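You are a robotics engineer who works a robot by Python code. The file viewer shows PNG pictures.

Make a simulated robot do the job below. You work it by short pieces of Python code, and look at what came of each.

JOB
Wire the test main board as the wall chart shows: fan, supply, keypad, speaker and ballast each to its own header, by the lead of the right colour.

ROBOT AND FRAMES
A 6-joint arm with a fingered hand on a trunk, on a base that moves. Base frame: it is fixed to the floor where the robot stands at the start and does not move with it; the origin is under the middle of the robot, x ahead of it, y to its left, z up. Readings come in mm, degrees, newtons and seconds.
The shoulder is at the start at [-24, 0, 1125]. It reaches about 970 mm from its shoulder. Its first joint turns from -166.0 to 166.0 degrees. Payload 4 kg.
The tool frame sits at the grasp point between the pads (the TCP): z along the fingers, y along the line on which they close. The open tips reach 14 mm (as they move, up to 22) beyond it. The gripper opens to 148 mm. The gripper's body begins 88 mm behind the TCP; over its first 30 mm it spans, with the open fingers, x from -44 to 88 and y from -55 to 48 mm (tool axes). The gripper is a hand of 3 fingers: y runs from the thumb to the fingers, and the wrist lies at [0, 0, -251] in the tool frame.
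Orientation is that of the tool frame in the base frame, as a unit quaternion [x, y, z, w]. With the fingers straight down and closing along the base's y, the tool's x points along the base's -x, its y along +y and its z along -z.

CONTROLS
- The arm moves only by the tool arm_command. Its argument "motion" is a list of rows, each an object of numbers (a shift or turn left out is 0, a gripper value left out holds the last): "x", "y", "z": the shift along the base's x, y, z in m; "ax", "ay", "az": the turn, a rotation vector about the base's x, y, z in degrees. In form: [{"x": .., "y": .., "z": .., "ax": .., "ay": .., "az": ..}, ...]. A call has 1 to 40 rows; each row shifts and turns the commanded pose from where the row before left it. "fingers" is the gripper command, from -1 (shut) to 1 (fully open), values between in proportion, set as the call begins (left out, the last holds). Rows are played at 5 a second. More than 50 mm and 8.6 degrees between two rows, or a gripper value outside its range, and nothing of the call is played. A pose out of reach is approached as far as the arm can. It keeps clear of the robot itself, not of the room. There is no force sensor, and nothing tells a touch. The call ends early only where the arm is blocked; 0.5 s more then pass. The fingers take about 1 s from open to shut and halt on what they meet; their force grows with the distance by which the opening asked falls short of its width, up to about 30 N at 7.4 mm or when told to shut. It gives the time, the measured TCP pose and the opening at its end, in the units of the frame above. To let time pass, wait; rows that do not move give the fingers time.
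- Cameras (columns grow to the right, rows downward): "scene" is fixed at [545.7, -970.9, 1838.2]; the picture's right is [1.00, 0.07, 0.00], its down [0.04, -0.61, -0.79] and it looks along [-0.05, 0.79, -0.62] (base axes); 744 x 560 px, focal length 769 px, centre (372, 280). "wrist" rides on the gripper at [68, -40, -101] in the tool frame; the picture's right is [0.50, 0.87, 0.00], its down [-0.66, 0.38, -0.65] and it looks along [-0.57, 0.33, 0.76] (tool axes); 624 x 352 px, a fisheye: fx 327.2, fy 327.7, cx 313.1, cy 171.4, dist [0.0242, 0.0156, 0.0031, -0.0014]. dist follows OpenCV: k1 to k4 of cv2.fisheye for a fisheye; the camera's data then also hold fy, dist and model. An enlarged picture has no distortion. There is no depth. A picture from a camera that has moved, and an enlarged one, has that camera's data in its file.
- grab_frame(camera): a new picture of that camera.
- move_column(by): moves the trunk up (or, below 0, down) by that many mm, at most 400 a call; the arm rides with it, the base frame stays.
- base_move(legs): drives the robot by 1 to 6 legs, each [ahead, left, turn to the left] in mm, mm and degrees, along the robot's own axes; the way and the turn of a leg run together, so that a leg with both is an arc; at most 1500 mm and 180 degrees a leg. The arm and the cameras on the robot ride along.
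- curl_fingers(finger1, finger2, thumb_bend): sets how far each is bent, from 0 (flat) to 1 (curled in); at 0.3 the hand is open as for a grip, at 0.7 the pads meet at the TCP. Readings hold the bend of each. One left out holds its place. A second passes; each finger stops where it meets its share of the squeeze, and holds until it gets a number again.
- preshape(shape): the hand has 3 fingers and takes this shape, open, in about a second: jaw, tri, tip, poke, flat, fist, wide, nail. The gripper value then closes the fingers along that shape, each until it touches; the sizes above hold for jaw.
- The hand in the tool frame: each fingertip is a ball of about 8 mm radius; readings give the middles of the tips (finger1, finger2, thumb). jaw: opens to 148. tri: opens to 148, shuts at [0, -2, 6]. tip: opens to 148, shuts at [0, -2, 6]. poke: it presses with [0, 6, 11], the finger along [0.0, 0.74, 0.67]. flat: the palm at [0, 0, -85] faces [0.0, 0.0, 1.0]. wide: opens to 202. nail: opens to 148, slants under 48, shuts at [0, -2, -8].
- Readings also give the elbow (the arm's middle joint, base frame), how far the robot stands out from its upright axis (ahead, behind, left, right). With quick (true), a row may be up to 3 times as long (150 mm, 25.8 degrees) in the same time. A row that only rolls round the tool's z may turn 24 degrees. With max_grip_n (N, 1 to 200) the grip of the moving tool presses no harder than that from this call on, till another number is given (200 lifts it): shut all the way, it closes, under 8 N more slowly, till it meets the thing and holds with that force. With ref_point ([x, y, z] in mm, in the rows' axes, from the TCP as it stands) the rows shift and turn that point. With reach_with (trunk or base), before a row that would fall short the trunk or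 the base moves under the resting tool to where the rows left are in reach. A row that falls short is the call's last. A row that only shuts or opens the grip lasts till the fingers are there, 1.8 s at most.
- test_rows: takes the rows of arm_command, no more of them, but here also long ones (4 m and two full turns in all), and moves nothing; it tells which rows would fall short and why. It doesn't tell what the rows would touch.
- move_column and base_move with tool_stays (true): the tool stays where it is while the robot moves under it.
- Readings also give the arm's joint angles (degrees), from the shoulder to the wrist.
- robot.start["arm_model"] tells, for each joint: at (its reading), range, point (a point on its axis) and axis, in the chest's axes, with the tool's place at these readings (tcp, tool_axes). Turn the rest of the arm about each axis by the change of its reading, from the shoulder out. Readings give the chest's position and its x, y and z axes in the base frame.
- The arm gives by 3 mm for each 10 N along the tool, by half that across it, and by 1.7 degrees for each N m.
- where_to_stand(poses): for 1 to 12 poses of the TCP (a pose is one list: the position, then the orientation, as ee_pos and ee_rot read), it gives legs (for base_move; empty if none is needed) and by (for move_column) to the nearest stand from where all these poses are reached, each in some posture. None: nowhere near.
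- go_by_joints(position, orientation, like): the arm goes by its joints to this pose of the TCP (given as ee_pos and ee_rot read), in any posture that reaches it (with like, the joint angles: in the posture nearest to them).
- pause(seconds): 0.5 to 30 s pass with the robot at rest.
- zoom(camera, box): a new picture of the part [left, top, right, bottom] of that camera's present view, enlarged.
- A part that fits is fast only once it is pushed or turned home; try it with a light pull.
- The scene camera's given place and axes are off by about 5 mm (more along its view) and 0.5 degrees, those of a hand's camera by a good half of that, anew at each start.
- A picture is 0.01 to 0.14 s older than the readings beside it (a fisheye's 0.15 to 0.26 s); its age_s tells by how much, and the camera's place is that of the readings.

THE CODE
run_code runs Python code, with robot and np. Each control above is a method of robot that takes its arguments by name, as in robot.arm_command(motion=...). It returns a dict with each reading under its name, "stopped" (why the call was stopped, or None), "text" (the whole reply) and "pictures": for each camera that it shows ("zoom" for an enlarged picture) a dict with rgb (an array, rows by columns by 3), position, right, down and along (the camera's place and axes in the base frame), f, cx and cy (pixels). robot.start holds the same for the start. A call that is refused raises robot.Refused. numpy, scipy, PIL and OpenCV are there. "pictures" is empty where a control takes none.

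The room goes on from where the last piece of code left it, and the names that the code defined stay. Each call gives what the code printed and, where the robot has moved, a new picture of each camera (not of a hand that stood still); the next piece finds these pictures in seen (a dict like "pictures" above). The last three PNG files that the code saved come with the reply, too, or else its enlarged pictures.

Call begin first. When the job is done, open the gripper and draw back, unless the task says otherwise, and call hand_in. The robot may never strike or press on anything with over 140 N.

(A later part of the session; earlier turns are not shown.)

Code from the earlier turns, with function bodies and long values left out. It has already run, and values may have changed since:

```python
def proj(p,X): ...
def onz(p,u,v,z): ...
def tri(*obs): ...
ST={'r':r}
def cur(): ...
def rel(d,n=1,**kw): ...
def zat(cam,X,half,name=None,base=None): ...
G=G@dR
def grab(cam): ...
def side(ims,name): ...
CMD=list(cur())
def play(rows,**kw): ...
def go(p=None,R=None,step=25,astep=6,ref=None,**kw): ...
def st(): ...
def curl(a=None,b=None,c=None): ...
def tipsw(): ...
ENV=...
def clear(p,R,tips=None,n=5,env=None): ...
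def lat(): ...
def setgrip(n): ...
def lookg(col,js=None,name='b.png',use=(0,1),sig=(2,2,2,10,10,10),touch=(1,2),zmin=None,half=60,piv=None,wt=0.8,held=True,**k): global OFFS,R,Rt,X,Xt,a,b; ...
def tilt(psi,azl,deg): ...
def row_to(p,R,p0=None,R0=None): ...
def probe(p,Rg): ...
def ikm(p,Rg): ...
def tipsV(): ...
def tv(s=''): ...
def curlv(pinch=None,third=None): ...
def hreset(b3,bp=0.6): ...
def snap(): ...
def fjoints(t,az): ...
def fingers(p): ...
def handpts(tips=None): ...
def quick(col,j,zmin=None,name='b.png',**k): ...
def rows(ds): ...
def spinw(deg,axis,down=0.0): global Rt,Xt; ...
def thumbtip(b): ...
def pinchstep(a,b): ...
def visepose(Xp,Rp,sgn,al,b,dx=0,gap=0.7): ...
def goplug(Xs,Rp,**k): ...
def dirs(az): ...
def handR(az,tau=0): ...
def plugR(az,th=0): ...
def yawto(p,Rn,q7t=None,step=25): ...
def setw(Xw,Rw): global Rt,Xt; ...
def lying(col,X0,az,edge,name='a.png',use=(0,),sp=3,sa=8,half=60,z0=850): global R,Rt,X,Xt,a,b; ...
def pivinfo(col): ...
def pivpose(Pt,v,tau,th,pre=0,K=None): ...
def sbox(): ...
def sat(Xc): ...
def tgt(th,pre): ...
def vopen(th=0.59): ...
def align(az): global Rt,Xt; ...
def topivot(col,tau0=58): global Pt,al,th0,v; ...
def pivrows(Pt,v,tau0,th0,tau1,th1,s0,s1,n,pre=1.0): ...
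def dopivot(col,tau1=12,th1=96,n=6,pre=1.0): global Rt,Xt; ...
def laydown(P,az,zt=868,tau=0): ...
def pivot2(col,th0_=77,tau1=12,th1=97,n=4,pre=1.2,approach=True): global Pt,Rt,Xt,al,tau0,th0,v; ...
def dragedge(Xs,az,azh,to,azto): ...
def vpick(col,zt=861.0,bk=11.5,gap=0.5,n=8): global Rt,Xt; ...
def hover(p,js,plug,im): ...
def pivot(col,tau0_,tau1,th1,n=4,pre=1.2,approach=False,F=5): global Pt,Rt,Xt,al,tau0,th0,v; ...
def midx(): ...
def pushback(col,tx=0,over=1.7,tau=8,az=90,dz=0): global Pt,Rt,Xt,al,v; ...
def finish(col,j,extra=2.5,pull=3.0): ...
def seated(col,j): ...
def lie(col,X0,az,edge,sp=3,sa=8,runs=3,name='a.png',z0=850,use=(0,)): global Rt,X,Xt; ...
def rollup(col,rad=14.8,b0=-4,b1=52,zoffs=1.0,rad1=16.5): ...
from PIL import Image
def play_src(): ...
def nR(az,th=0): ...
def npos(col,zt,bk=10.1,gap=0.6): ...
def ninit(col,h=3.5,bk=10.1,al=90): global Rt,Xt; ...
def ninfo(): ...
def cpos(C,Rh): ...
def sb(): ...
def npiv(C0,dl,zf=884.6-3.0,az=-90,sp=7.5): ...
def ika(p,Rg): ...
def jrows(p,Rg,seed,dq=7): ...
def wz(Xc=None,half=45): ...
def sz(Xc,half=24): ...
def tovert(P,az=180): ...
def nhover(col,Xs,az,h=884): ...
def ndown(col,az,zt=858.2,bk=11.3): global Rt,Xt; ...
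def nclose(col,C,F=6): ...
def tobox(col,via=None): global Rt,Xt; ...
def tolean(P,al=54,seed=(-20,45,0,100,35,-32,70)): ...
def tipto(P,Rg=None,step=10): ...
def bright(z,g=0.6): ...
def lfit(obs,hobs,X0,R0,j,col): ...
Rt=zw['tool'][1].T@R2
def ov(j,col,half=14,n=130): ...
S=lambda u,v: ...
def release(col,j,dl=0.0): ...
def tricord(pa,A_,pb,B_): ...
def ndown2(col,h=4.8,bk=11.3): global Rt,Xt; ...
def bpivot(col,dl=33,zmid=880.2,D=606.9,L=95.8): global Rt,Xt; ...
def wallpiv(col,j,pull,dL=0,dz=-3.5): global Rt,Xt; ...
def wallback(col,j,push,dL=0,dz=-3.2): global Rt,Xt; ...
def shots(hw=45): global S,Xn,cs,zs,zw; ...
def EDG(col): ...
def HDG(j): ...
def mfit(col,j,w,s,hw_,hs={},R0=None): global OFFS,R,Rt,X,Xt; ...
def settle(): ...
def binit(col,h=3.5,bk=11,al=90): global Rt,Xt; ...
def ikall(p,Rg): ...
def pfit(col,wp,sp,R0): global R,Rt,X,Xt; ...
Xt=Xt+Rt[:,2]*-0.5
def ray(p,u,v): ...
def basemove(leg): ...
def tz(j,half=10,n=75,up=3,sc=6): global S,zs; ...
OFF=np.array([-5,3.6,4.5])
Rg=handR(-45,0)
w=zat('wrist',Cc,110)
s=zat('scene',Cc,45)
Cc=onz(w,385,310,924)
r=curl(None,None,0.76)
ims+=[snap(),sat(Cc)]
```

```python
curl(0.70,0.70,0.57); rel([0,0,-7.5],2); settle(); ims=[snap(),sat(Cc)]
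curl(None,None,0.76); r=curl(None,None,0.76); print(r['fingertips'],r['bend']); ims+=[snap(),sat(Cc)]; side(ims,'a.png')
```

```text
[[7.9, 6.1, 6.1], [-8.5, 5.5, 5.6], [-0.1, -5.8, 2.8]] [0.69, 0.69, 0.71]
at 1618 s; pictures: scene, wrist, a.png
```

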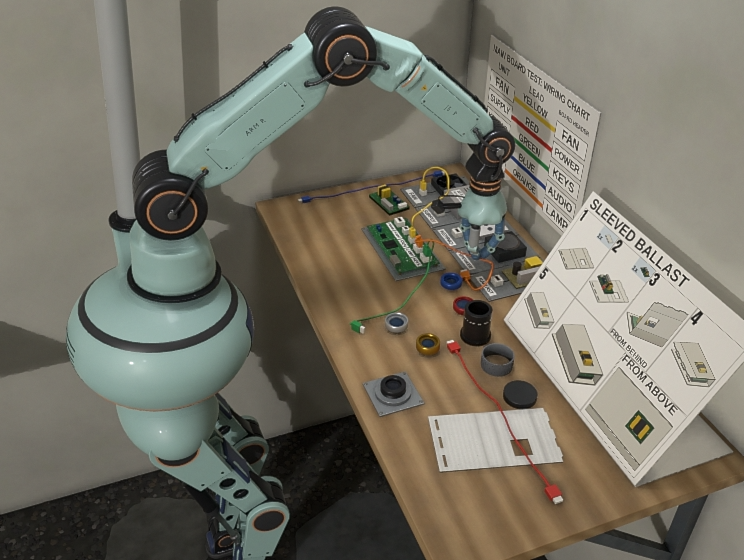

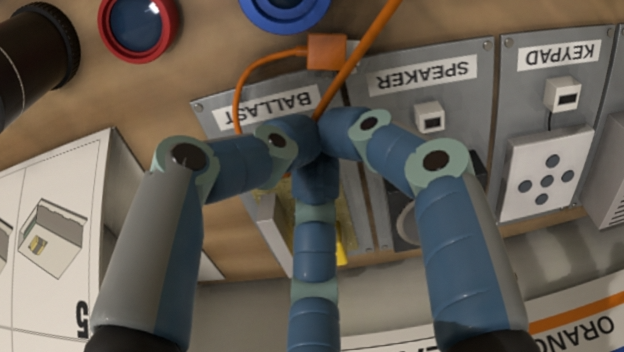

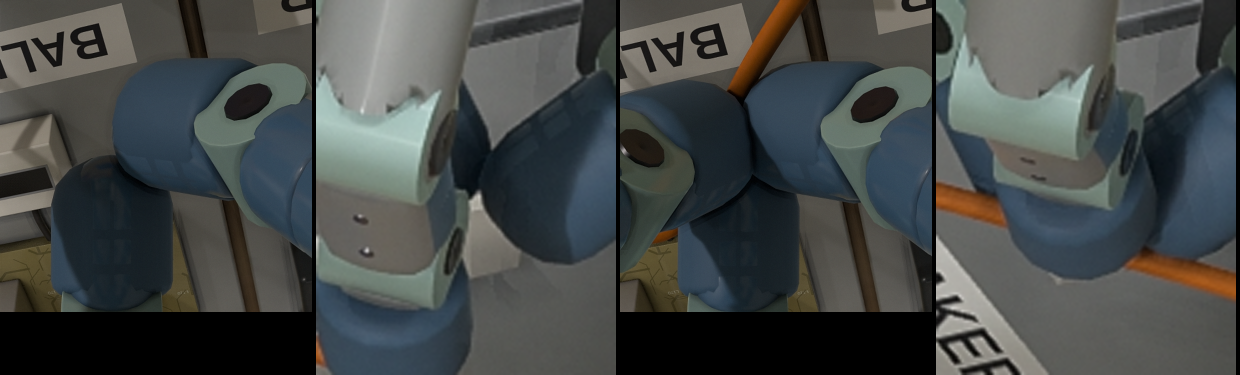

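```python
rel([0,0,30],3); settle(); ims=[snap(),sat(Cc)]; curl(0.70,0.70,0.5); settle()
w1=zat('wrist',Cc,110); l=CMD[1][:,1]; rel(l*45,3); settle(); w2=zat('wrist',Cc,110); side([w1['rgb'],w2['rgb']],'a.png'); side(ims,'b.png')
```

```text
at 1623 s; pictures: scene, wrist, a.png, b.png
```

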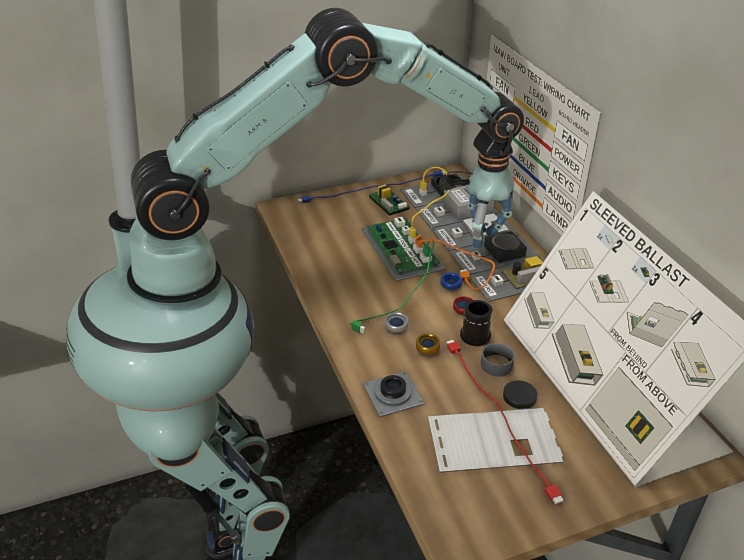

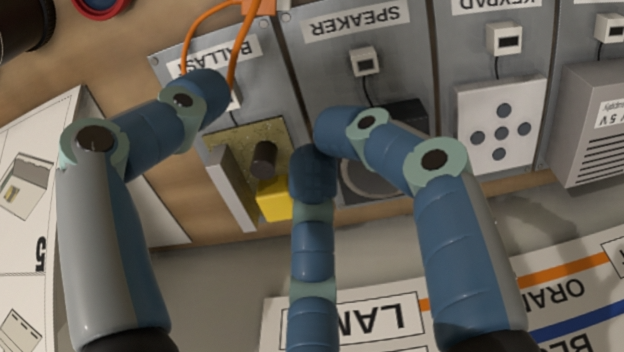

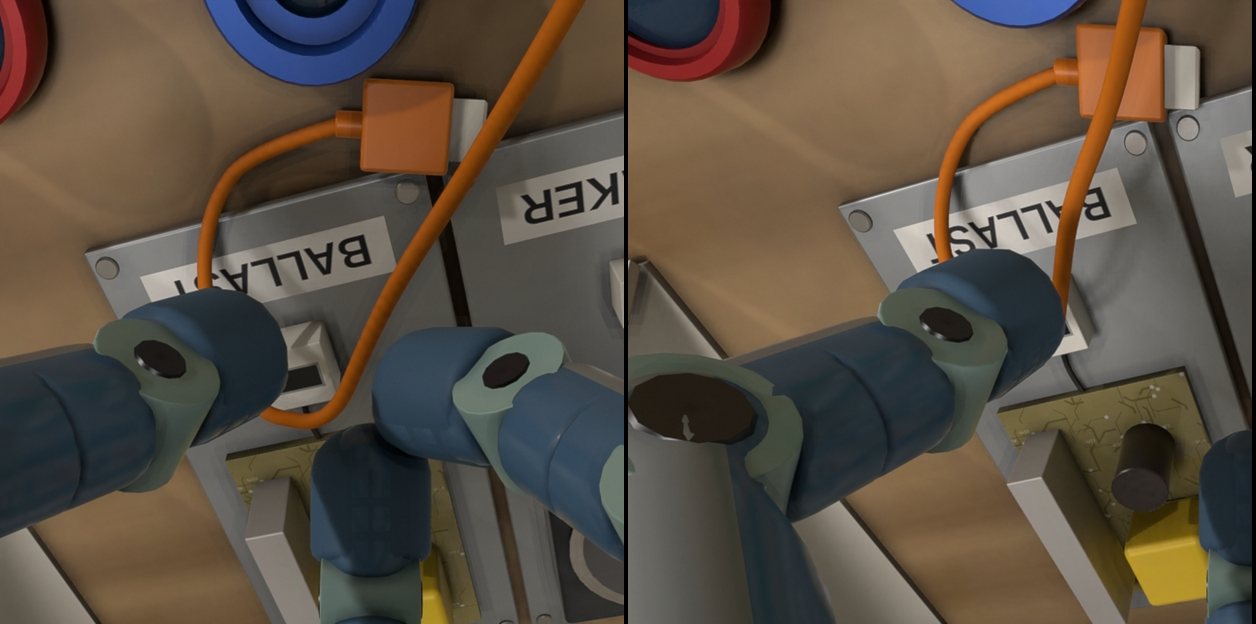

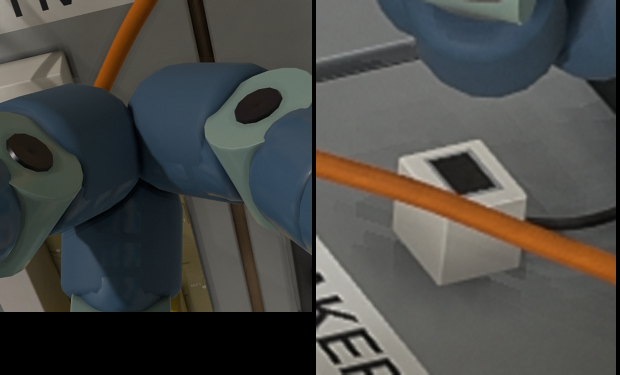

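```python
tricord(w1,[(545,45),(495,130),(445,205),(405,270),(375,325)],w2,[(507,0),(493,60),(475,125),(450,190),(436,250),(431,300)]); print(tipsw())
print(tri((w1,366,80),(w2,450,26)),tri((w1,447,175),(w2,536,121)))
```

```text
(545, 45) [708.  31. 927.] [4.4 4.4]
(495, 130) [715.  25. 920.] [0.1 0.1]
(445, 205) [727.  15. 914.] [0.1 0.1]
(405, 270) [738.   5. 914.] [0.1 0.1]
(375, 325) [749.  -3. 911.] [0.1 0.1]
[[775.1  39.7 944. ]
 [786.7  27.8 944.7]
 [746.2  -0.6 944.7]]
(array([717.3,   2.8, 858.3]), array([0.1, 0.1])) (array([739.9,  16.2, 863.9]), array([0.2, 0.2]))
at 1623 s; pictures: none, as the robot has not moved
```

```python
Cc=np.array([742,2,913.]); Rg=handR(-40,0); curl(0.70,0.70,0.56)
go(Cc+[0,0,25]-OFF,Rg,ref=[0,-12,1],step=12); go(Cc-OFF,Rg,ref=[0,-12,1],step=6); settle(); ims=[snap(),sat(Cc)]; print(tipsw())
curl(None,None,0.76); r=curl(None,None,0.76); print(r['fingertips'],r['bend']); ims+=[snap(),sat(Cc)]; side(ims,'a.png')
```

```text
[[745.5  21.1 909.8]
 [758.2  10.3 910.6]
 [727.2 -13.5 909.6]]
[[8.1, 4.7, 6.6], [-7.6, 6.3, 6.3], [0.3, -4.9, 4.0]] [0.69, 0.69, 0.69]
at 1630 s; pictures: scene, wrist, a.png
```

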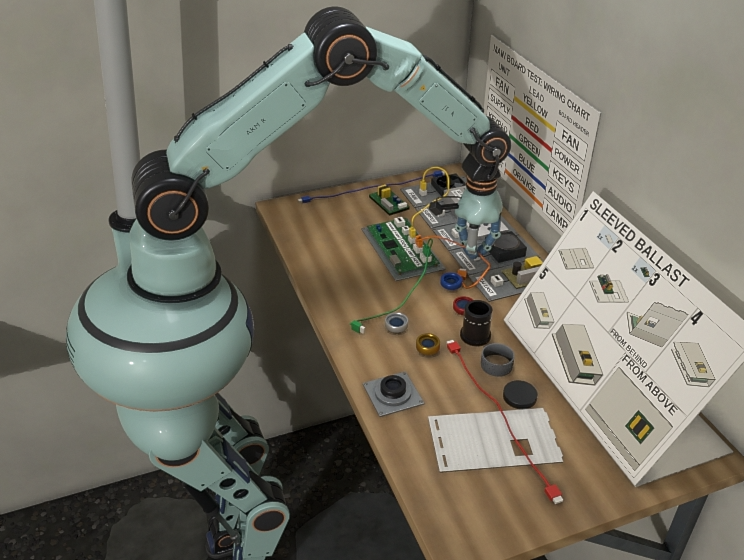

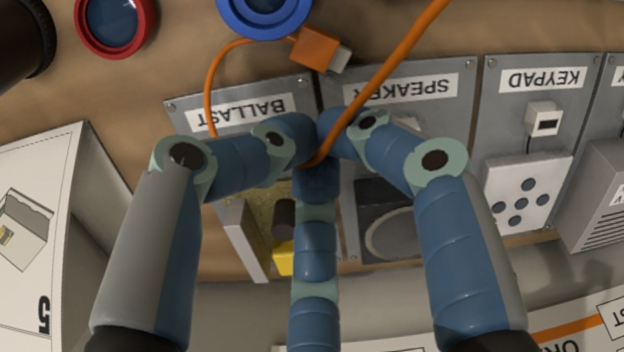

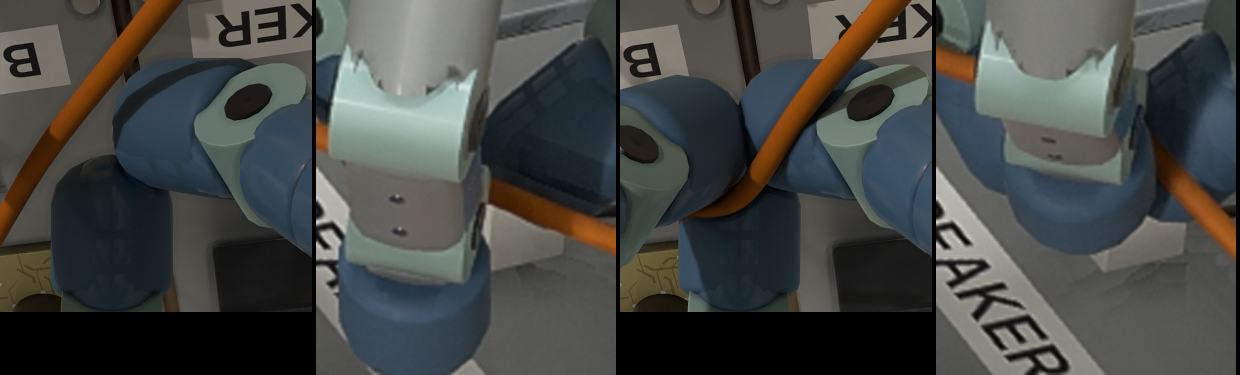

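```python
rel([4,0,30],4); rel([0,0,45],4); settle(); s=zat('scene',np.array([730,20,920.]),90); Image.fromarray(s['rgb']).save('a.png')
```

```text
at 1634 s; pictures: scene, wrist, a.png
```

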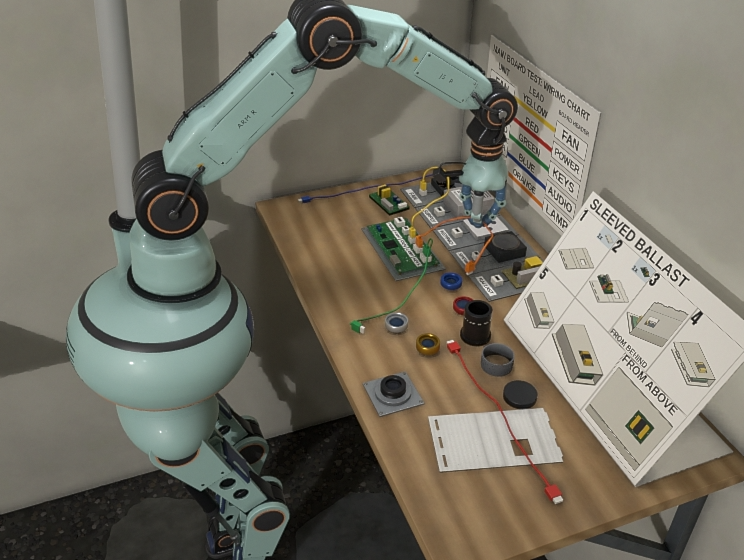

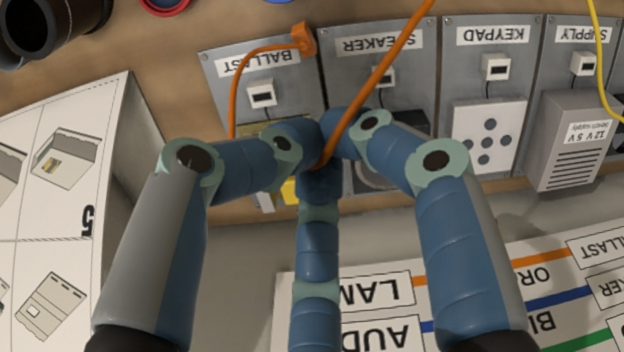

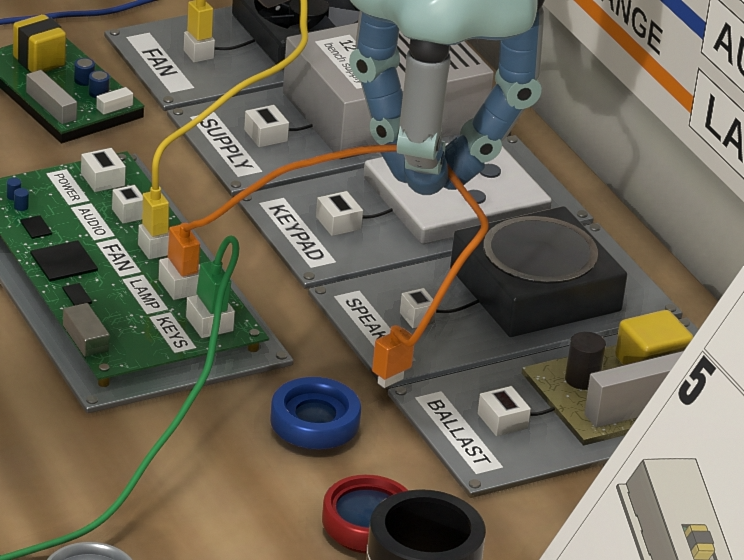

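```python
rel([0,0,30],3)
go([680,-10,1020],handR(-80,0),step=12,astep=7); go([590,20,1015],handR(-130,0),step=12,astep=7); go([540,110,1000],handR(-170,0),step=12,astep=7); play([{}]*5); st()
s=zat('scene',np.array([560,110,920.]),110); Image.fromarray(s['rgb']).save('a.png')
```

```text
t 1643.6 p [ 533.2  115.7 1005.3] -cmd [-6.8  5.7  5.3] [ 0.2 -0.1  0.5] q [-10.6, 8.4, 0.0, 128.6, -1.6, 37.3, 90.9] tips [[7.6, 6.1, 7.1], [-7.1, 7.0, 6.5], [-0.4, -2.3, 2.8]] [0.69, 0.69, 0.73]
at 1644 s; pictures: scene, wrist, a.png
```

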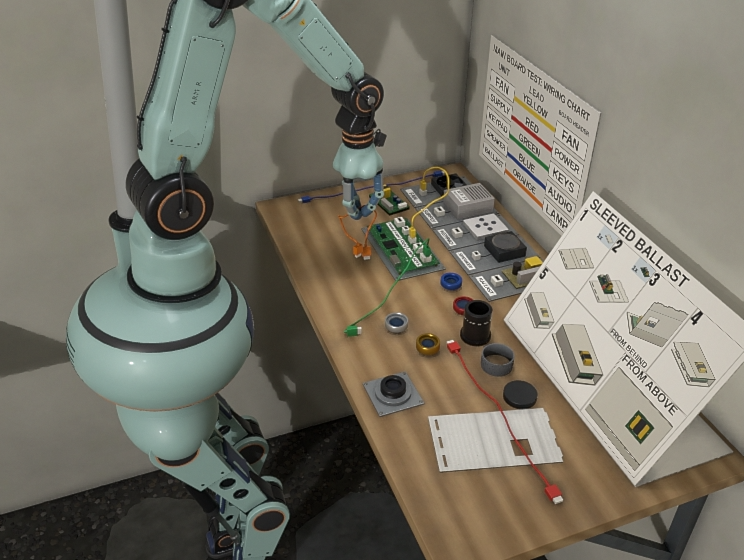

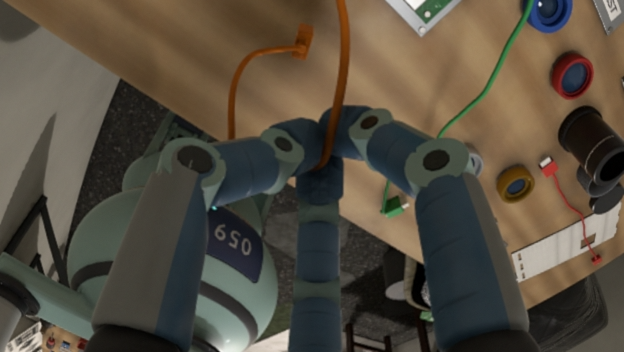

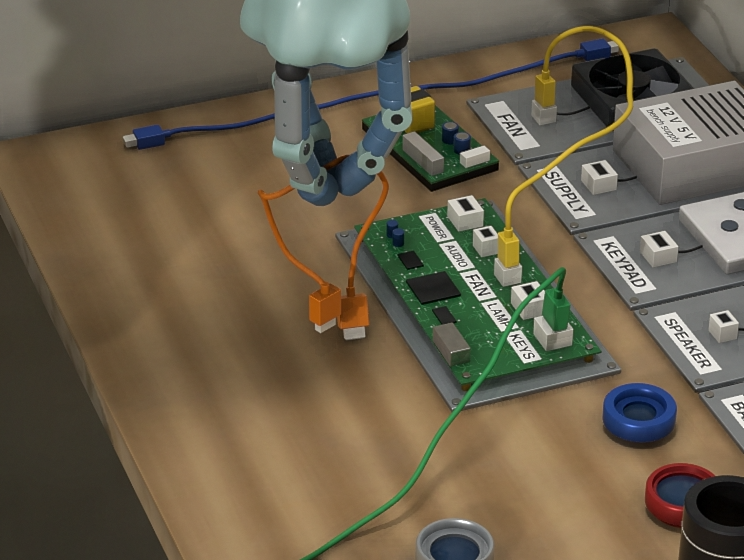

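```python
side([ov(4,'green'),ov(2,'yellow'),ov(5,'yellow')],'a.png')
w=grab('wrist'); print(tri((s,325,330),(w,301,52)))
for al_ in (40,50,57):
  for bk in (11,13):
    Rg=handR(180,al_); tips=[[7.3,4.7,6],[-7.3,4.7,6],[0,-25,6]]; p=G[3]+[0,0,bk]-Rg@[0,-10.5,6]
    env={k:v for k,v in ENV.items() if k!='p3'}
    print(al_,bk,clear(p,Rg,tips,n=6,env=env))
print(fjoints([0,-25,6],-90),fjoints([7.3,4.7,6],30))
```

```text
(array([528.7, 120.4, 883.8]), array([3.9, 3.9]))
40 11 [('f3.0', 'p2', -4.4), ('f3.1', 'p2', -3.9), ('f1.0', 'p4', -0.8), ('f2.0', 'h3', -0.3), ('f2.0', 'h4', 1.2), ('f2.0', 'p4', 1.8)]
40 13 [('f3.0', 'p2', -4.3), ('f3.1', 'p2', -2.7), ('f1.0', 'p4', -0.1), ('f2.0', 'h3', 1.3), ('f2.0', 'p4', 1.8), ('f2.0', 'h4', 2.4)]
50 11 [('f3.0', 'p2', -3.6), ('f3.1', 'p2', -2.6), ('f2.0', 'h3', -1.0), ('f1.0', 'p4', -0.7), ('f2.0', 'h4', -0.3), ('f2.2', 'usb', 1.0)]
50 13 [('f3.0', 'p2', -3.6), ('f3.1', 'p2', -2.0), ('f1.0', 'p4', 0.2), ('f2.0', 'h3', 0.5), ('f2.0', 'h4', 0.8), ('f2.0', 'p4', 1.1)]
57 11 [('f2.2', 'usb', -6.5), ('f3.0', 'p2', -3.0), ('f3.1', 'p2', -1.5), ('f2.0', 'h3', -1.4), ('f2.0', 'h4', -1.0), ('f1.0', 'p4', -0.5)]
57 13 [('f2.2', 'usb', -4.5), ('f3.0', 'p2', -3.0), ('f3.1', 'p2', -1.3), ('f2.0', 'h4', -0.2), ('f2.0', 'h3', 0.1), ('f1.0', 'p4', 0.5)]
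(array([  0., -25.,   6.]), array([  0. , -40.3, -11.2]), array([  0. , -52. , -42.2]), array([  0., -37., -85.])) (array([7.3, 4.7, 6. ]), array([23.9, 14.3, -7.3]), array([ 40.6,  23.4, -40.1]), array([ 32. ,  18.5, -85. ]))
at 1644 s; pictures: a.png
```

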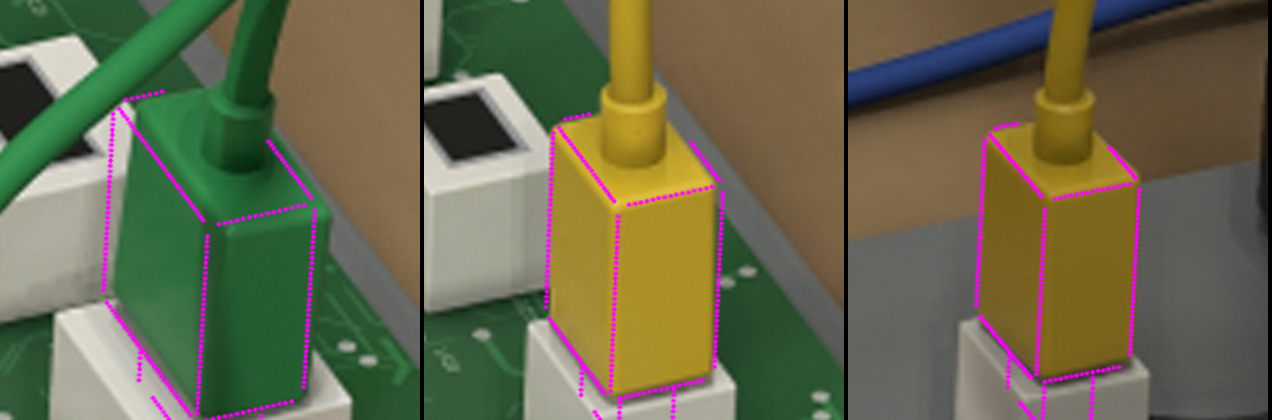

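```python
for k in ('p3',): ENV.pop(k,None)
go([525,95,975],handR(-180,0),step=10); go([525,100,955],step=6); ims=[zat('scene',np.array([525,130,880.]),70)['rgb']]
go([525,160,910],step=8); go([525,215,872],step=8); settle(); ims+=[zat('scene',np.array([525,150,870.]),70)['rgb']]; side(ims,'a.png')
```

```text
at 1652 s; pictures: scene, wrist, a.png
```

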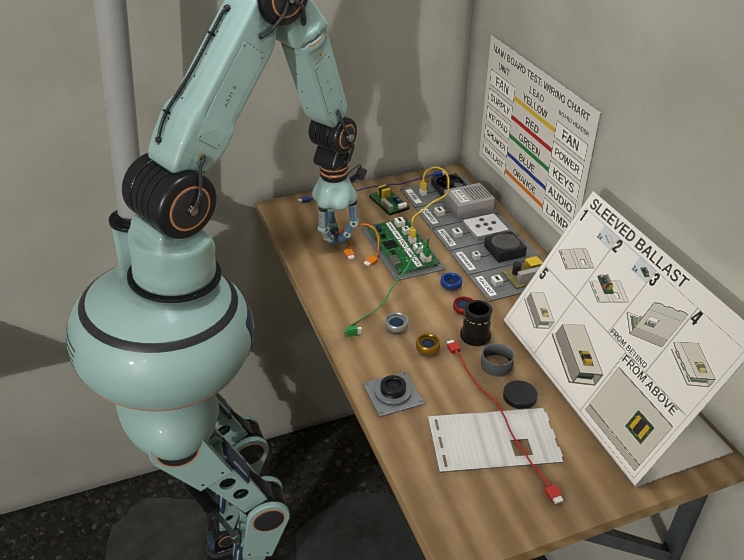

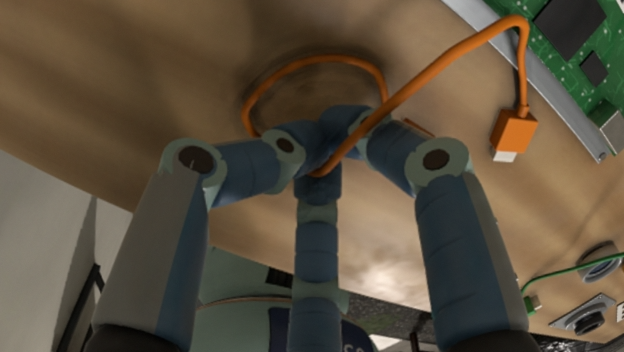

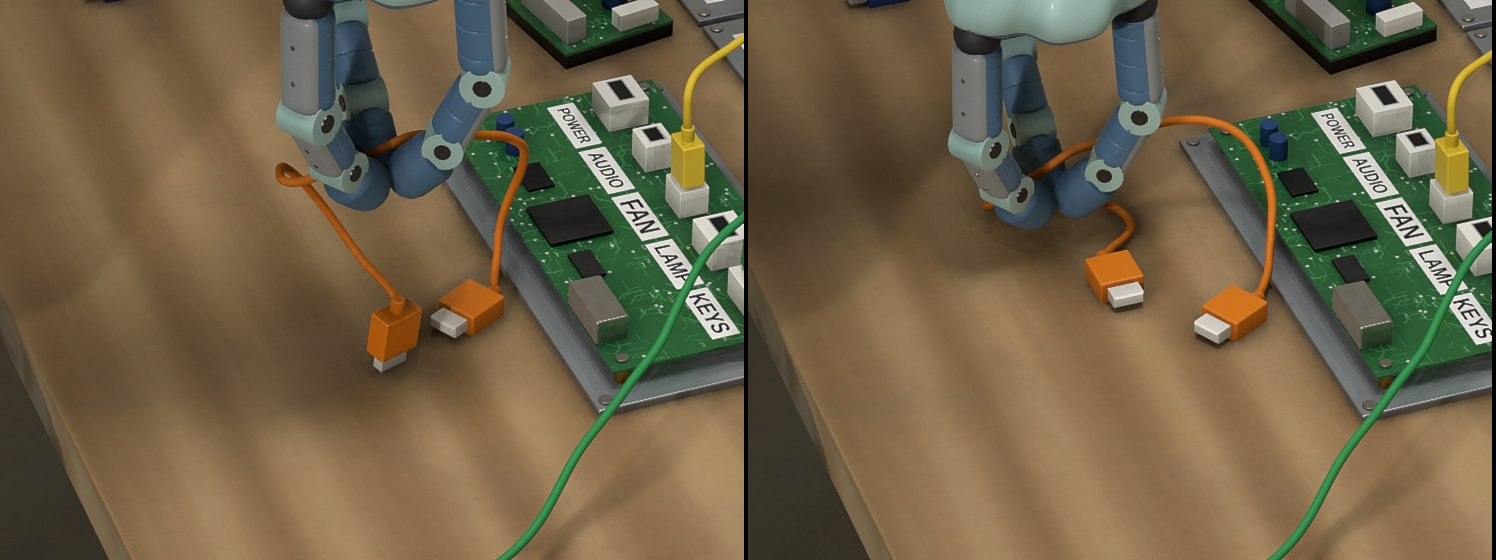

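```python
curl(0.66,0.66,0.6); curl(0.58,0.58,0.52); rel([0,0,20],3); rel([0,0,60],4); go([560,190,990],handR(-120,0),step=15,astep=7); settle(); 
z=zat('scene',np.array([525,160,860.]),80); Image.fromarray(z['rgb']).save('a.png')
```

```text
at 1660 s; pictures: scene, wrist, a.png
```

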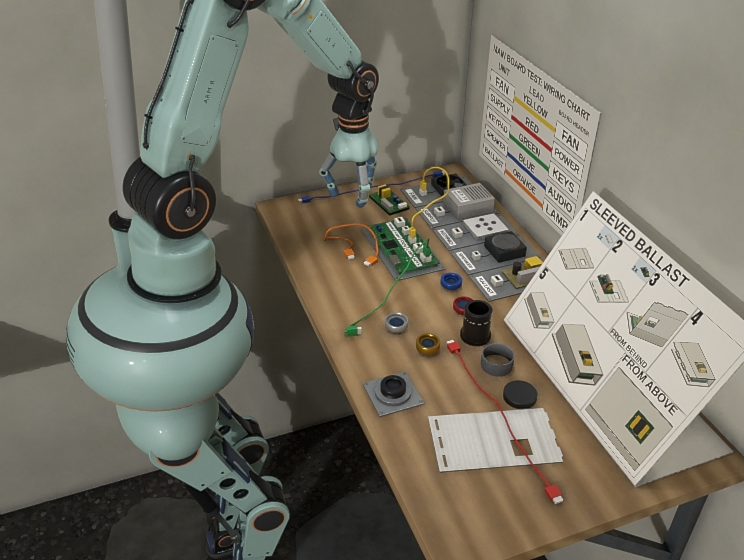

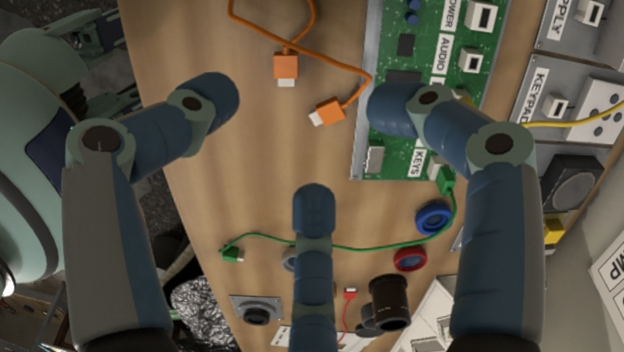

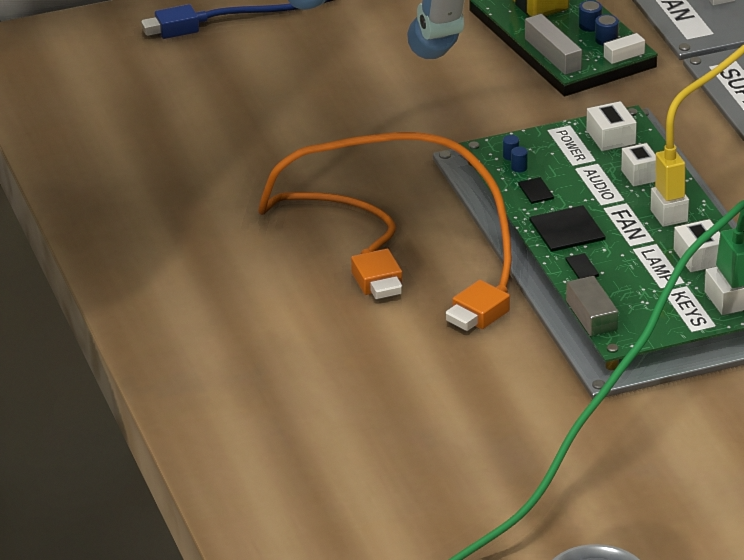

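```python
Pc=onz(z,482,297,860); Pn=onz(z,460,315,857.5); print(Pc,Pn,onz(z,377,264,860)); az=np.degrees(np.arctan2(*(Pn-Pc)[1::-1])); print(az)
X0=Pc+10*dirs(az)[0]
setgrip(6); curl(0.66,0.66,0.55); curl(0.70,0.70,0.55)
nhover('orange',X0,az,h=890); settle(); X,az=lie('orange',X0,az,False)
```

```text
[567.6 130.1 860. ] [554.2 123.7 857.5] [530.8 172.  860. ]
-154.4183861107997
gfit [(272.9, 0.0, 0.0), (272.3, 0.0, 0.1), (262.2, 1.0, 2.7)] (527.2, 526.7, array([115.1]))
plug [556.6 127.7 855.1] nose [-0.881, -0.471, 0.028] wid [-0.472, 0.881, -0.017] offs [0. 0. 0.]
alpha -134.8 nx -87.7 tips in plug [[-22.0, -35.1, -14.6], [-22.5, -35.1, 1.6], [17.7, -36.3, -7.8]]
az -151.9 X [556.7 127.7 855.3] in tool [ -7.6 -17.2  41.3] tool-cmd [-8.2  3.6  5. ]
at 1667 s; pictures: scene, wrist, a.png
```

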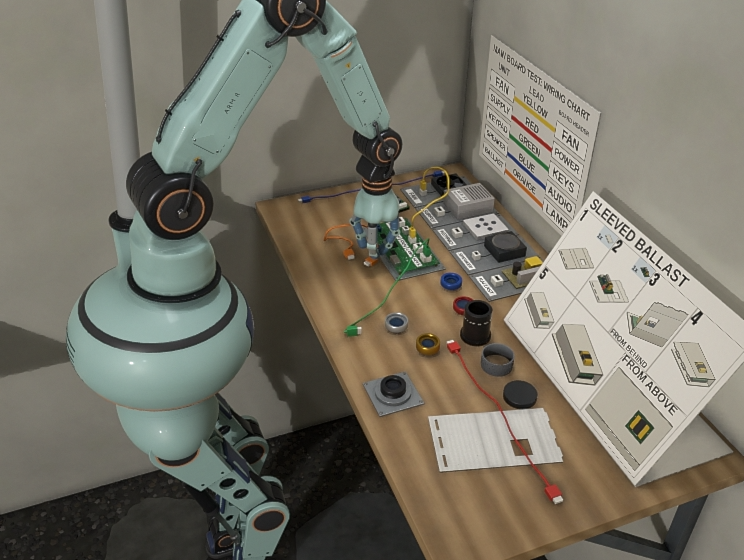

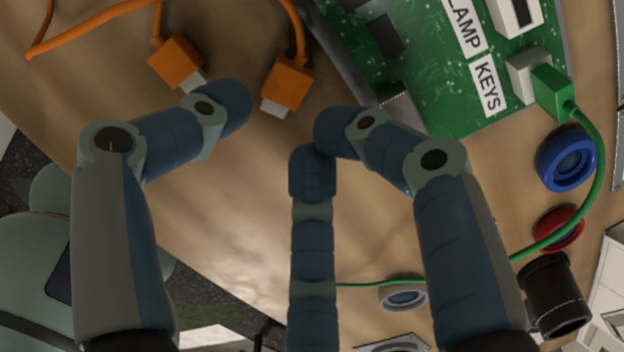

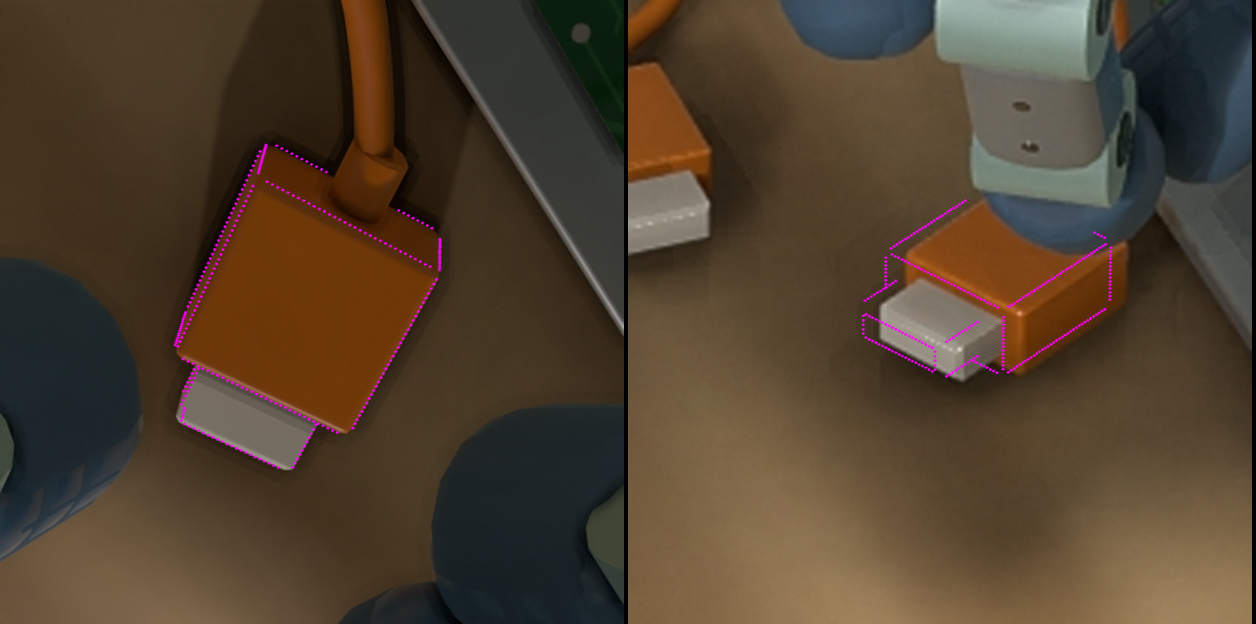

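```python
OFF=np.array([-6.5,4,4.8])
Rg=handR(az,0); C=X-11.3*dirs(az)[0]+[0,0,4.8]; cl=clear(C-Rg@np.array([0,-15.3,6]),Rg,n=4); print(cl)
assert all(c[2]>0 for c in cl)
C=ndown2('orange',h=4.8); settle(); nclose('orange',C)
```

```text
[('f1.0', 'pcb', -2.3), ('f1.1', 'pcb', -0.7), ('f1.0', 'base', -0.2), ('f1.1', 'usb', 0.9)]
Traceback (most recent call last):
  File "code427", line 3, in <module>
    assert all(c[2]>0 for c in cl)
           ~~~^^^^^^^^^^^^^^^^^^^^
AssertionError
at 1667 s; pictures: none, as the robot has not moved
```

```python
Xw=CMD[0]+CMD[1]@Xt; Rw=CMD[1]@Rt; Rg=handR(az,0); Rp=nR(az,0); C=Xw-10.8*Rp[:,2]-5.0*Rp[:,1]; m=np.array([0,4.7-7.5-9.6-1.3,6])
go(C+[0,0,13],Rg,ref=m,step=6); curl(None,None,0.567); go(C+[0,0,3],Rg,ref=m,step=4); settle(); print(tipsw(),cur()[0]-CMD[0]); ims=[sat(C+OFF+[15,-10,5]),snap()]
Xt,Rt=(Xw-CMD[0])@CMD[1],CMD[1].T@Rw; side(ims,'a.png')
```

```text
[[582.3 122.1 863.3]
 [568.5 113.6 863.8]
 [557.1 150.8 863.2]] [-8.1  4.   5.5]
at 1670 s; pictures: scene, wrist, a.png
```

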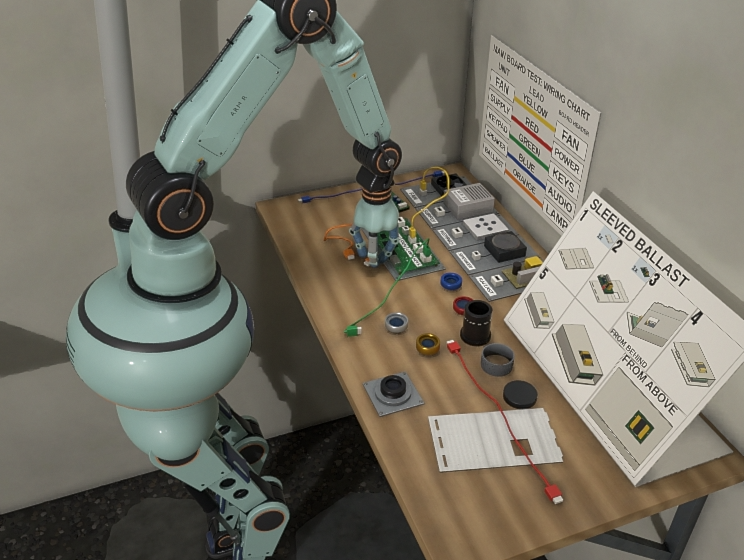

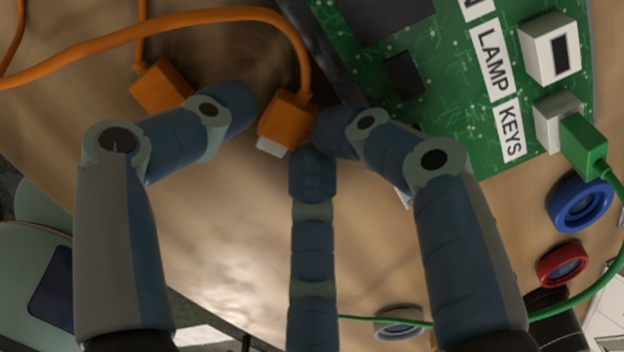

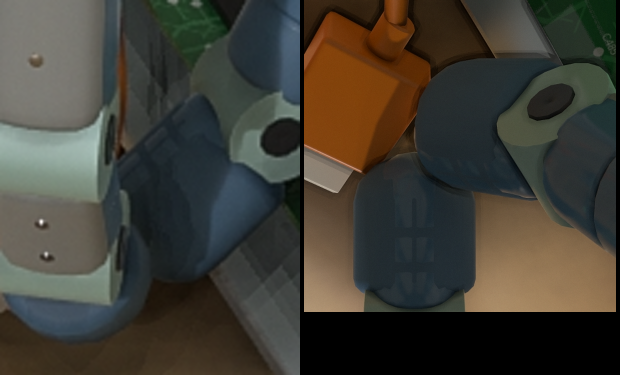

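```python
go(C,Rg,ref=m,step=3); settle(); print(tipsw(),cur()[0]-CMD[0],ST['r']['fingertips']); Xt,Rt=(Xw-CMD[0])@CMD[1],CMD[1].T@Rw
nclose('orange',C)
```

```text
[[582.4 122.  860.2]
 [568.6 113.4 860.7]
 [557.2 150.6 860.1]] [-7.9  3.8  5.4] [[8.5, 3.7, 6.4], [-7.7, 4.6, 5.9], [0.2, -33.5, 6.6]]
[[7.4, 5.7, 6.2], [-7.7, 4.6, 5.9], [-0.5, -27.4, 9.0]] [0.69, 0.7, 0.62] want thumb y -28.5
at 1673 s; pictures: scene, wrist, a.png
```

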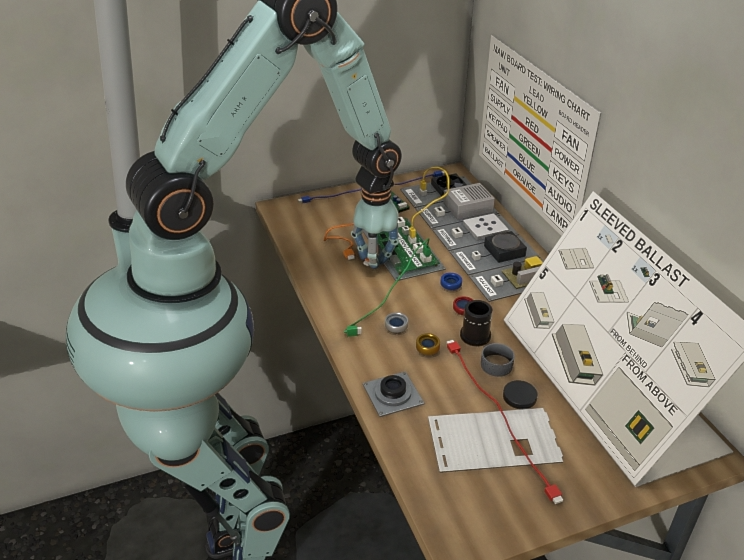

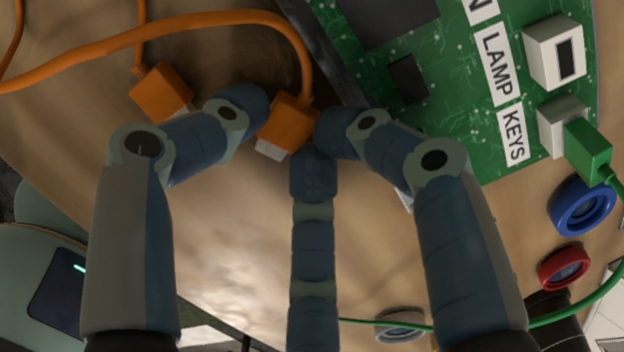

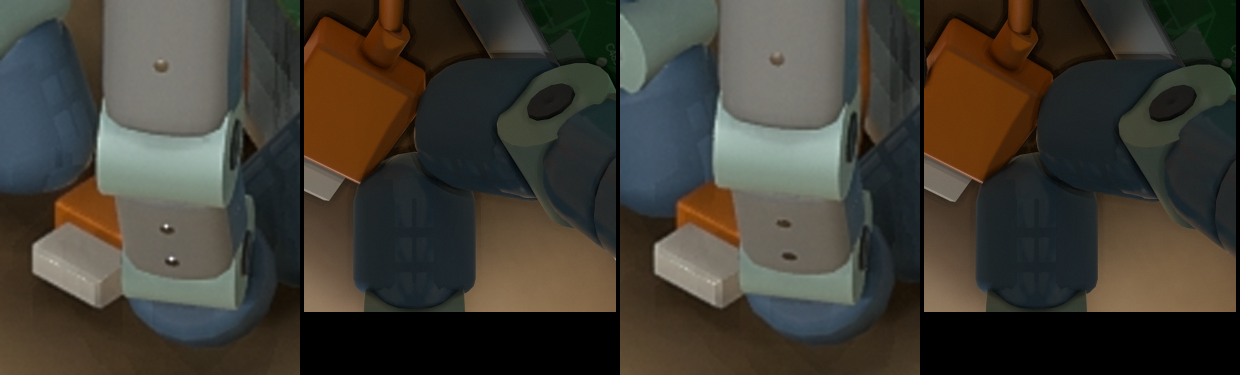

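```python
tobox('orange'); settle(); lookg('orange',sig=(1.2,1.5,2,4,4,4),runs=2); ninfo()
```

```text
gfit [(341.1, 0.0, 0.0), (340.5, 0.0, 0.0)] (692.7, 685.4, array([65.2, 70.5]))
plug [601.2  89.8 893.6] nose [0.024, -1.0, 0.012] wid [-0.998, -0.025, -0.061] offs [0.  0.2 0.2]
alpha -135.8 nx -88.8 tips in plug [[-17.3, -7.4, -19.5], [-17.1, -6.7, -2.9], [14.3, -5.7, -10.1]]
tips in plug (nominal) [[-18.1, -6.7, -17.7], [-17.8, -6.5, -2.5], [14.1, -8.2, -10.6]] alpha 90.9 x in tool [-0.  -1.   0.1]
t 1678.5 p [612.6 100.8 907.4] -cmd [-7.5  4.1  5.9] [0.1 0.2 0.5] q [-6.6, 29.0, 0.0, 115.9, -1.0, 29.7, 6.5] tips [[9.4, 3.9, 5.4], [-7.2, 3.9, 5.9], [-0.5, -27.4, 9.0]] [0.69, 0.7, 0.62]
gfit [(346.9, 0.0, 0.0), (345.0, 0.1, 0.4)] (703.8, 700.4, array([66.9, 70.1]))
plug [601.1  89.8 893.8] nose [0.021, -1.0, 0.014] wid [-0.998, -0.021, -0.057] offs [0.1 0.2 0.3]
alpha -144.9 nx -88.9 tips in plug [[-17.3, -7.5, -19.6], [-17.1, -6.8, -3.0], [14.3, -5.7, -10.1]]
tips in plug (nominal) [[-18.0, -6.8, -17.8], [-17.8, -6.6, -2.6], [14.1, -8.2, -10.5]] alpha 90.9 x in tool [-0.  -1.   0.1]
at 1679 s; pictures: scene, wrist, b.png
```

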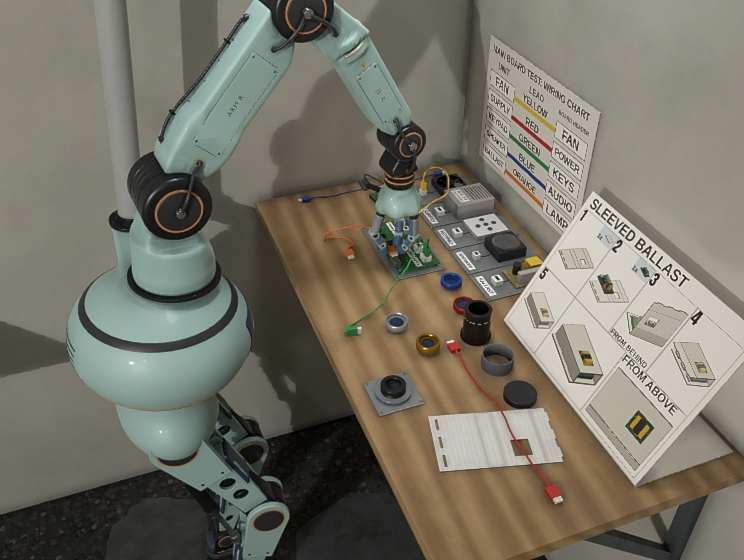

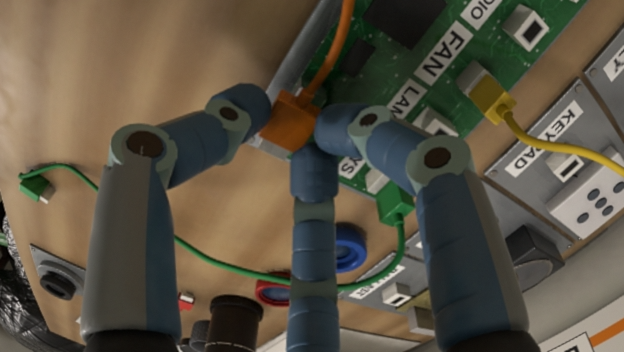

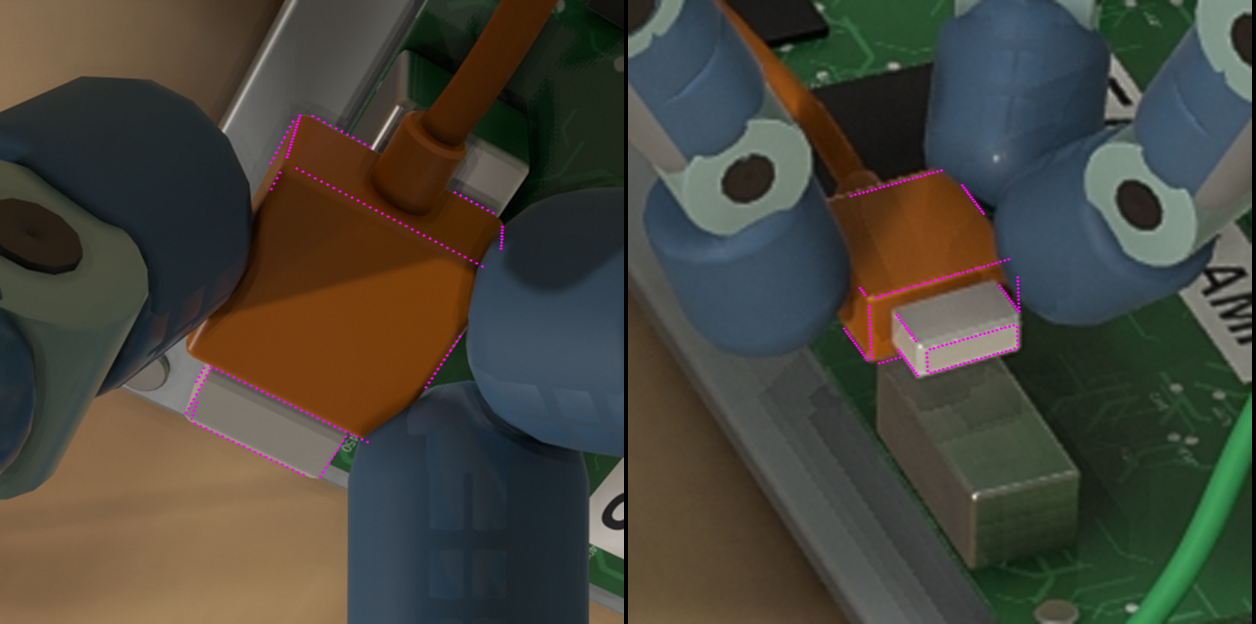

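```python
bpivot('orange',dl=32,zmid=881.2); settle(); lookg('orange',sig=(1.2,1.2,1.5,4,4,4),runs=2); ninfo()
```

```text
[614.   92.6 891.5] dz 5.947727023804646
gfit [(327.4, 0.0, 0.0), (327.1, 0.0, 0.1)] (584.3, 558.8, array([69.5, 90.8]))
plug [606.6  86.  879.7] nose [0.105, -0.995, 0.001] wid [-0.994, -0.105, -0.012] offs [ 0.8 -0.1  0.3]
alpha -10.7 nx -57.8 tips in plug [[-16.8, 2.8, -15.4], [-17.4, -4.2, -3.9], [12.9, 2.3, -10.3]]
tips in plug (nominal) [[-18.5, 3.3, -15.4], [-17.4, -4.7, -2.6], [12.7, -1.0, -11.8]] alpha 58.2 x in tool [-0.1 -1.   0.1]
t 1683.8 p [618.8 101.1 885.4] -cmd [-7.3  5.3  5.1] [0.1 0.5 0.3] q [-22.1, 40.1, 0.0, 107.5, -43.0, 49.7, 56.3] tips [[7.2, 3.0, 5.7], [-6.2, 4.6, 5.7], [0.4, -26.1, 10.1]] [0.7, 0.7, 0.64]
gfit [(327.6, 0.0, 0.0), (319.2, 0.6, 1.3)] (580.8, 558.1, array([69.8, 90.8]))
plug [606.4  85.7 879.7] nose [0.105, -0.994, -0.008] wid [-0.994, -0.104, -0.011] offs [ 0.8 -0.1  0.4]
alpha -10.6 nx -57.3 tips in plug [[-16.9, 3.0, -15.4], [-17.5, -4.2, -4.0], [12.9, 2.5, -10.2]]
tips in plug (nominal) [[-18.6, 3.5, -15.4], [-17.5, -4.7, -2.6], [12.7, -0.8, -11.8]] alpha 57.8 x in tool [-0.1 -1.   0.1]
at 1684 s; pictures: scene, wrist, a.png, b.png
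```

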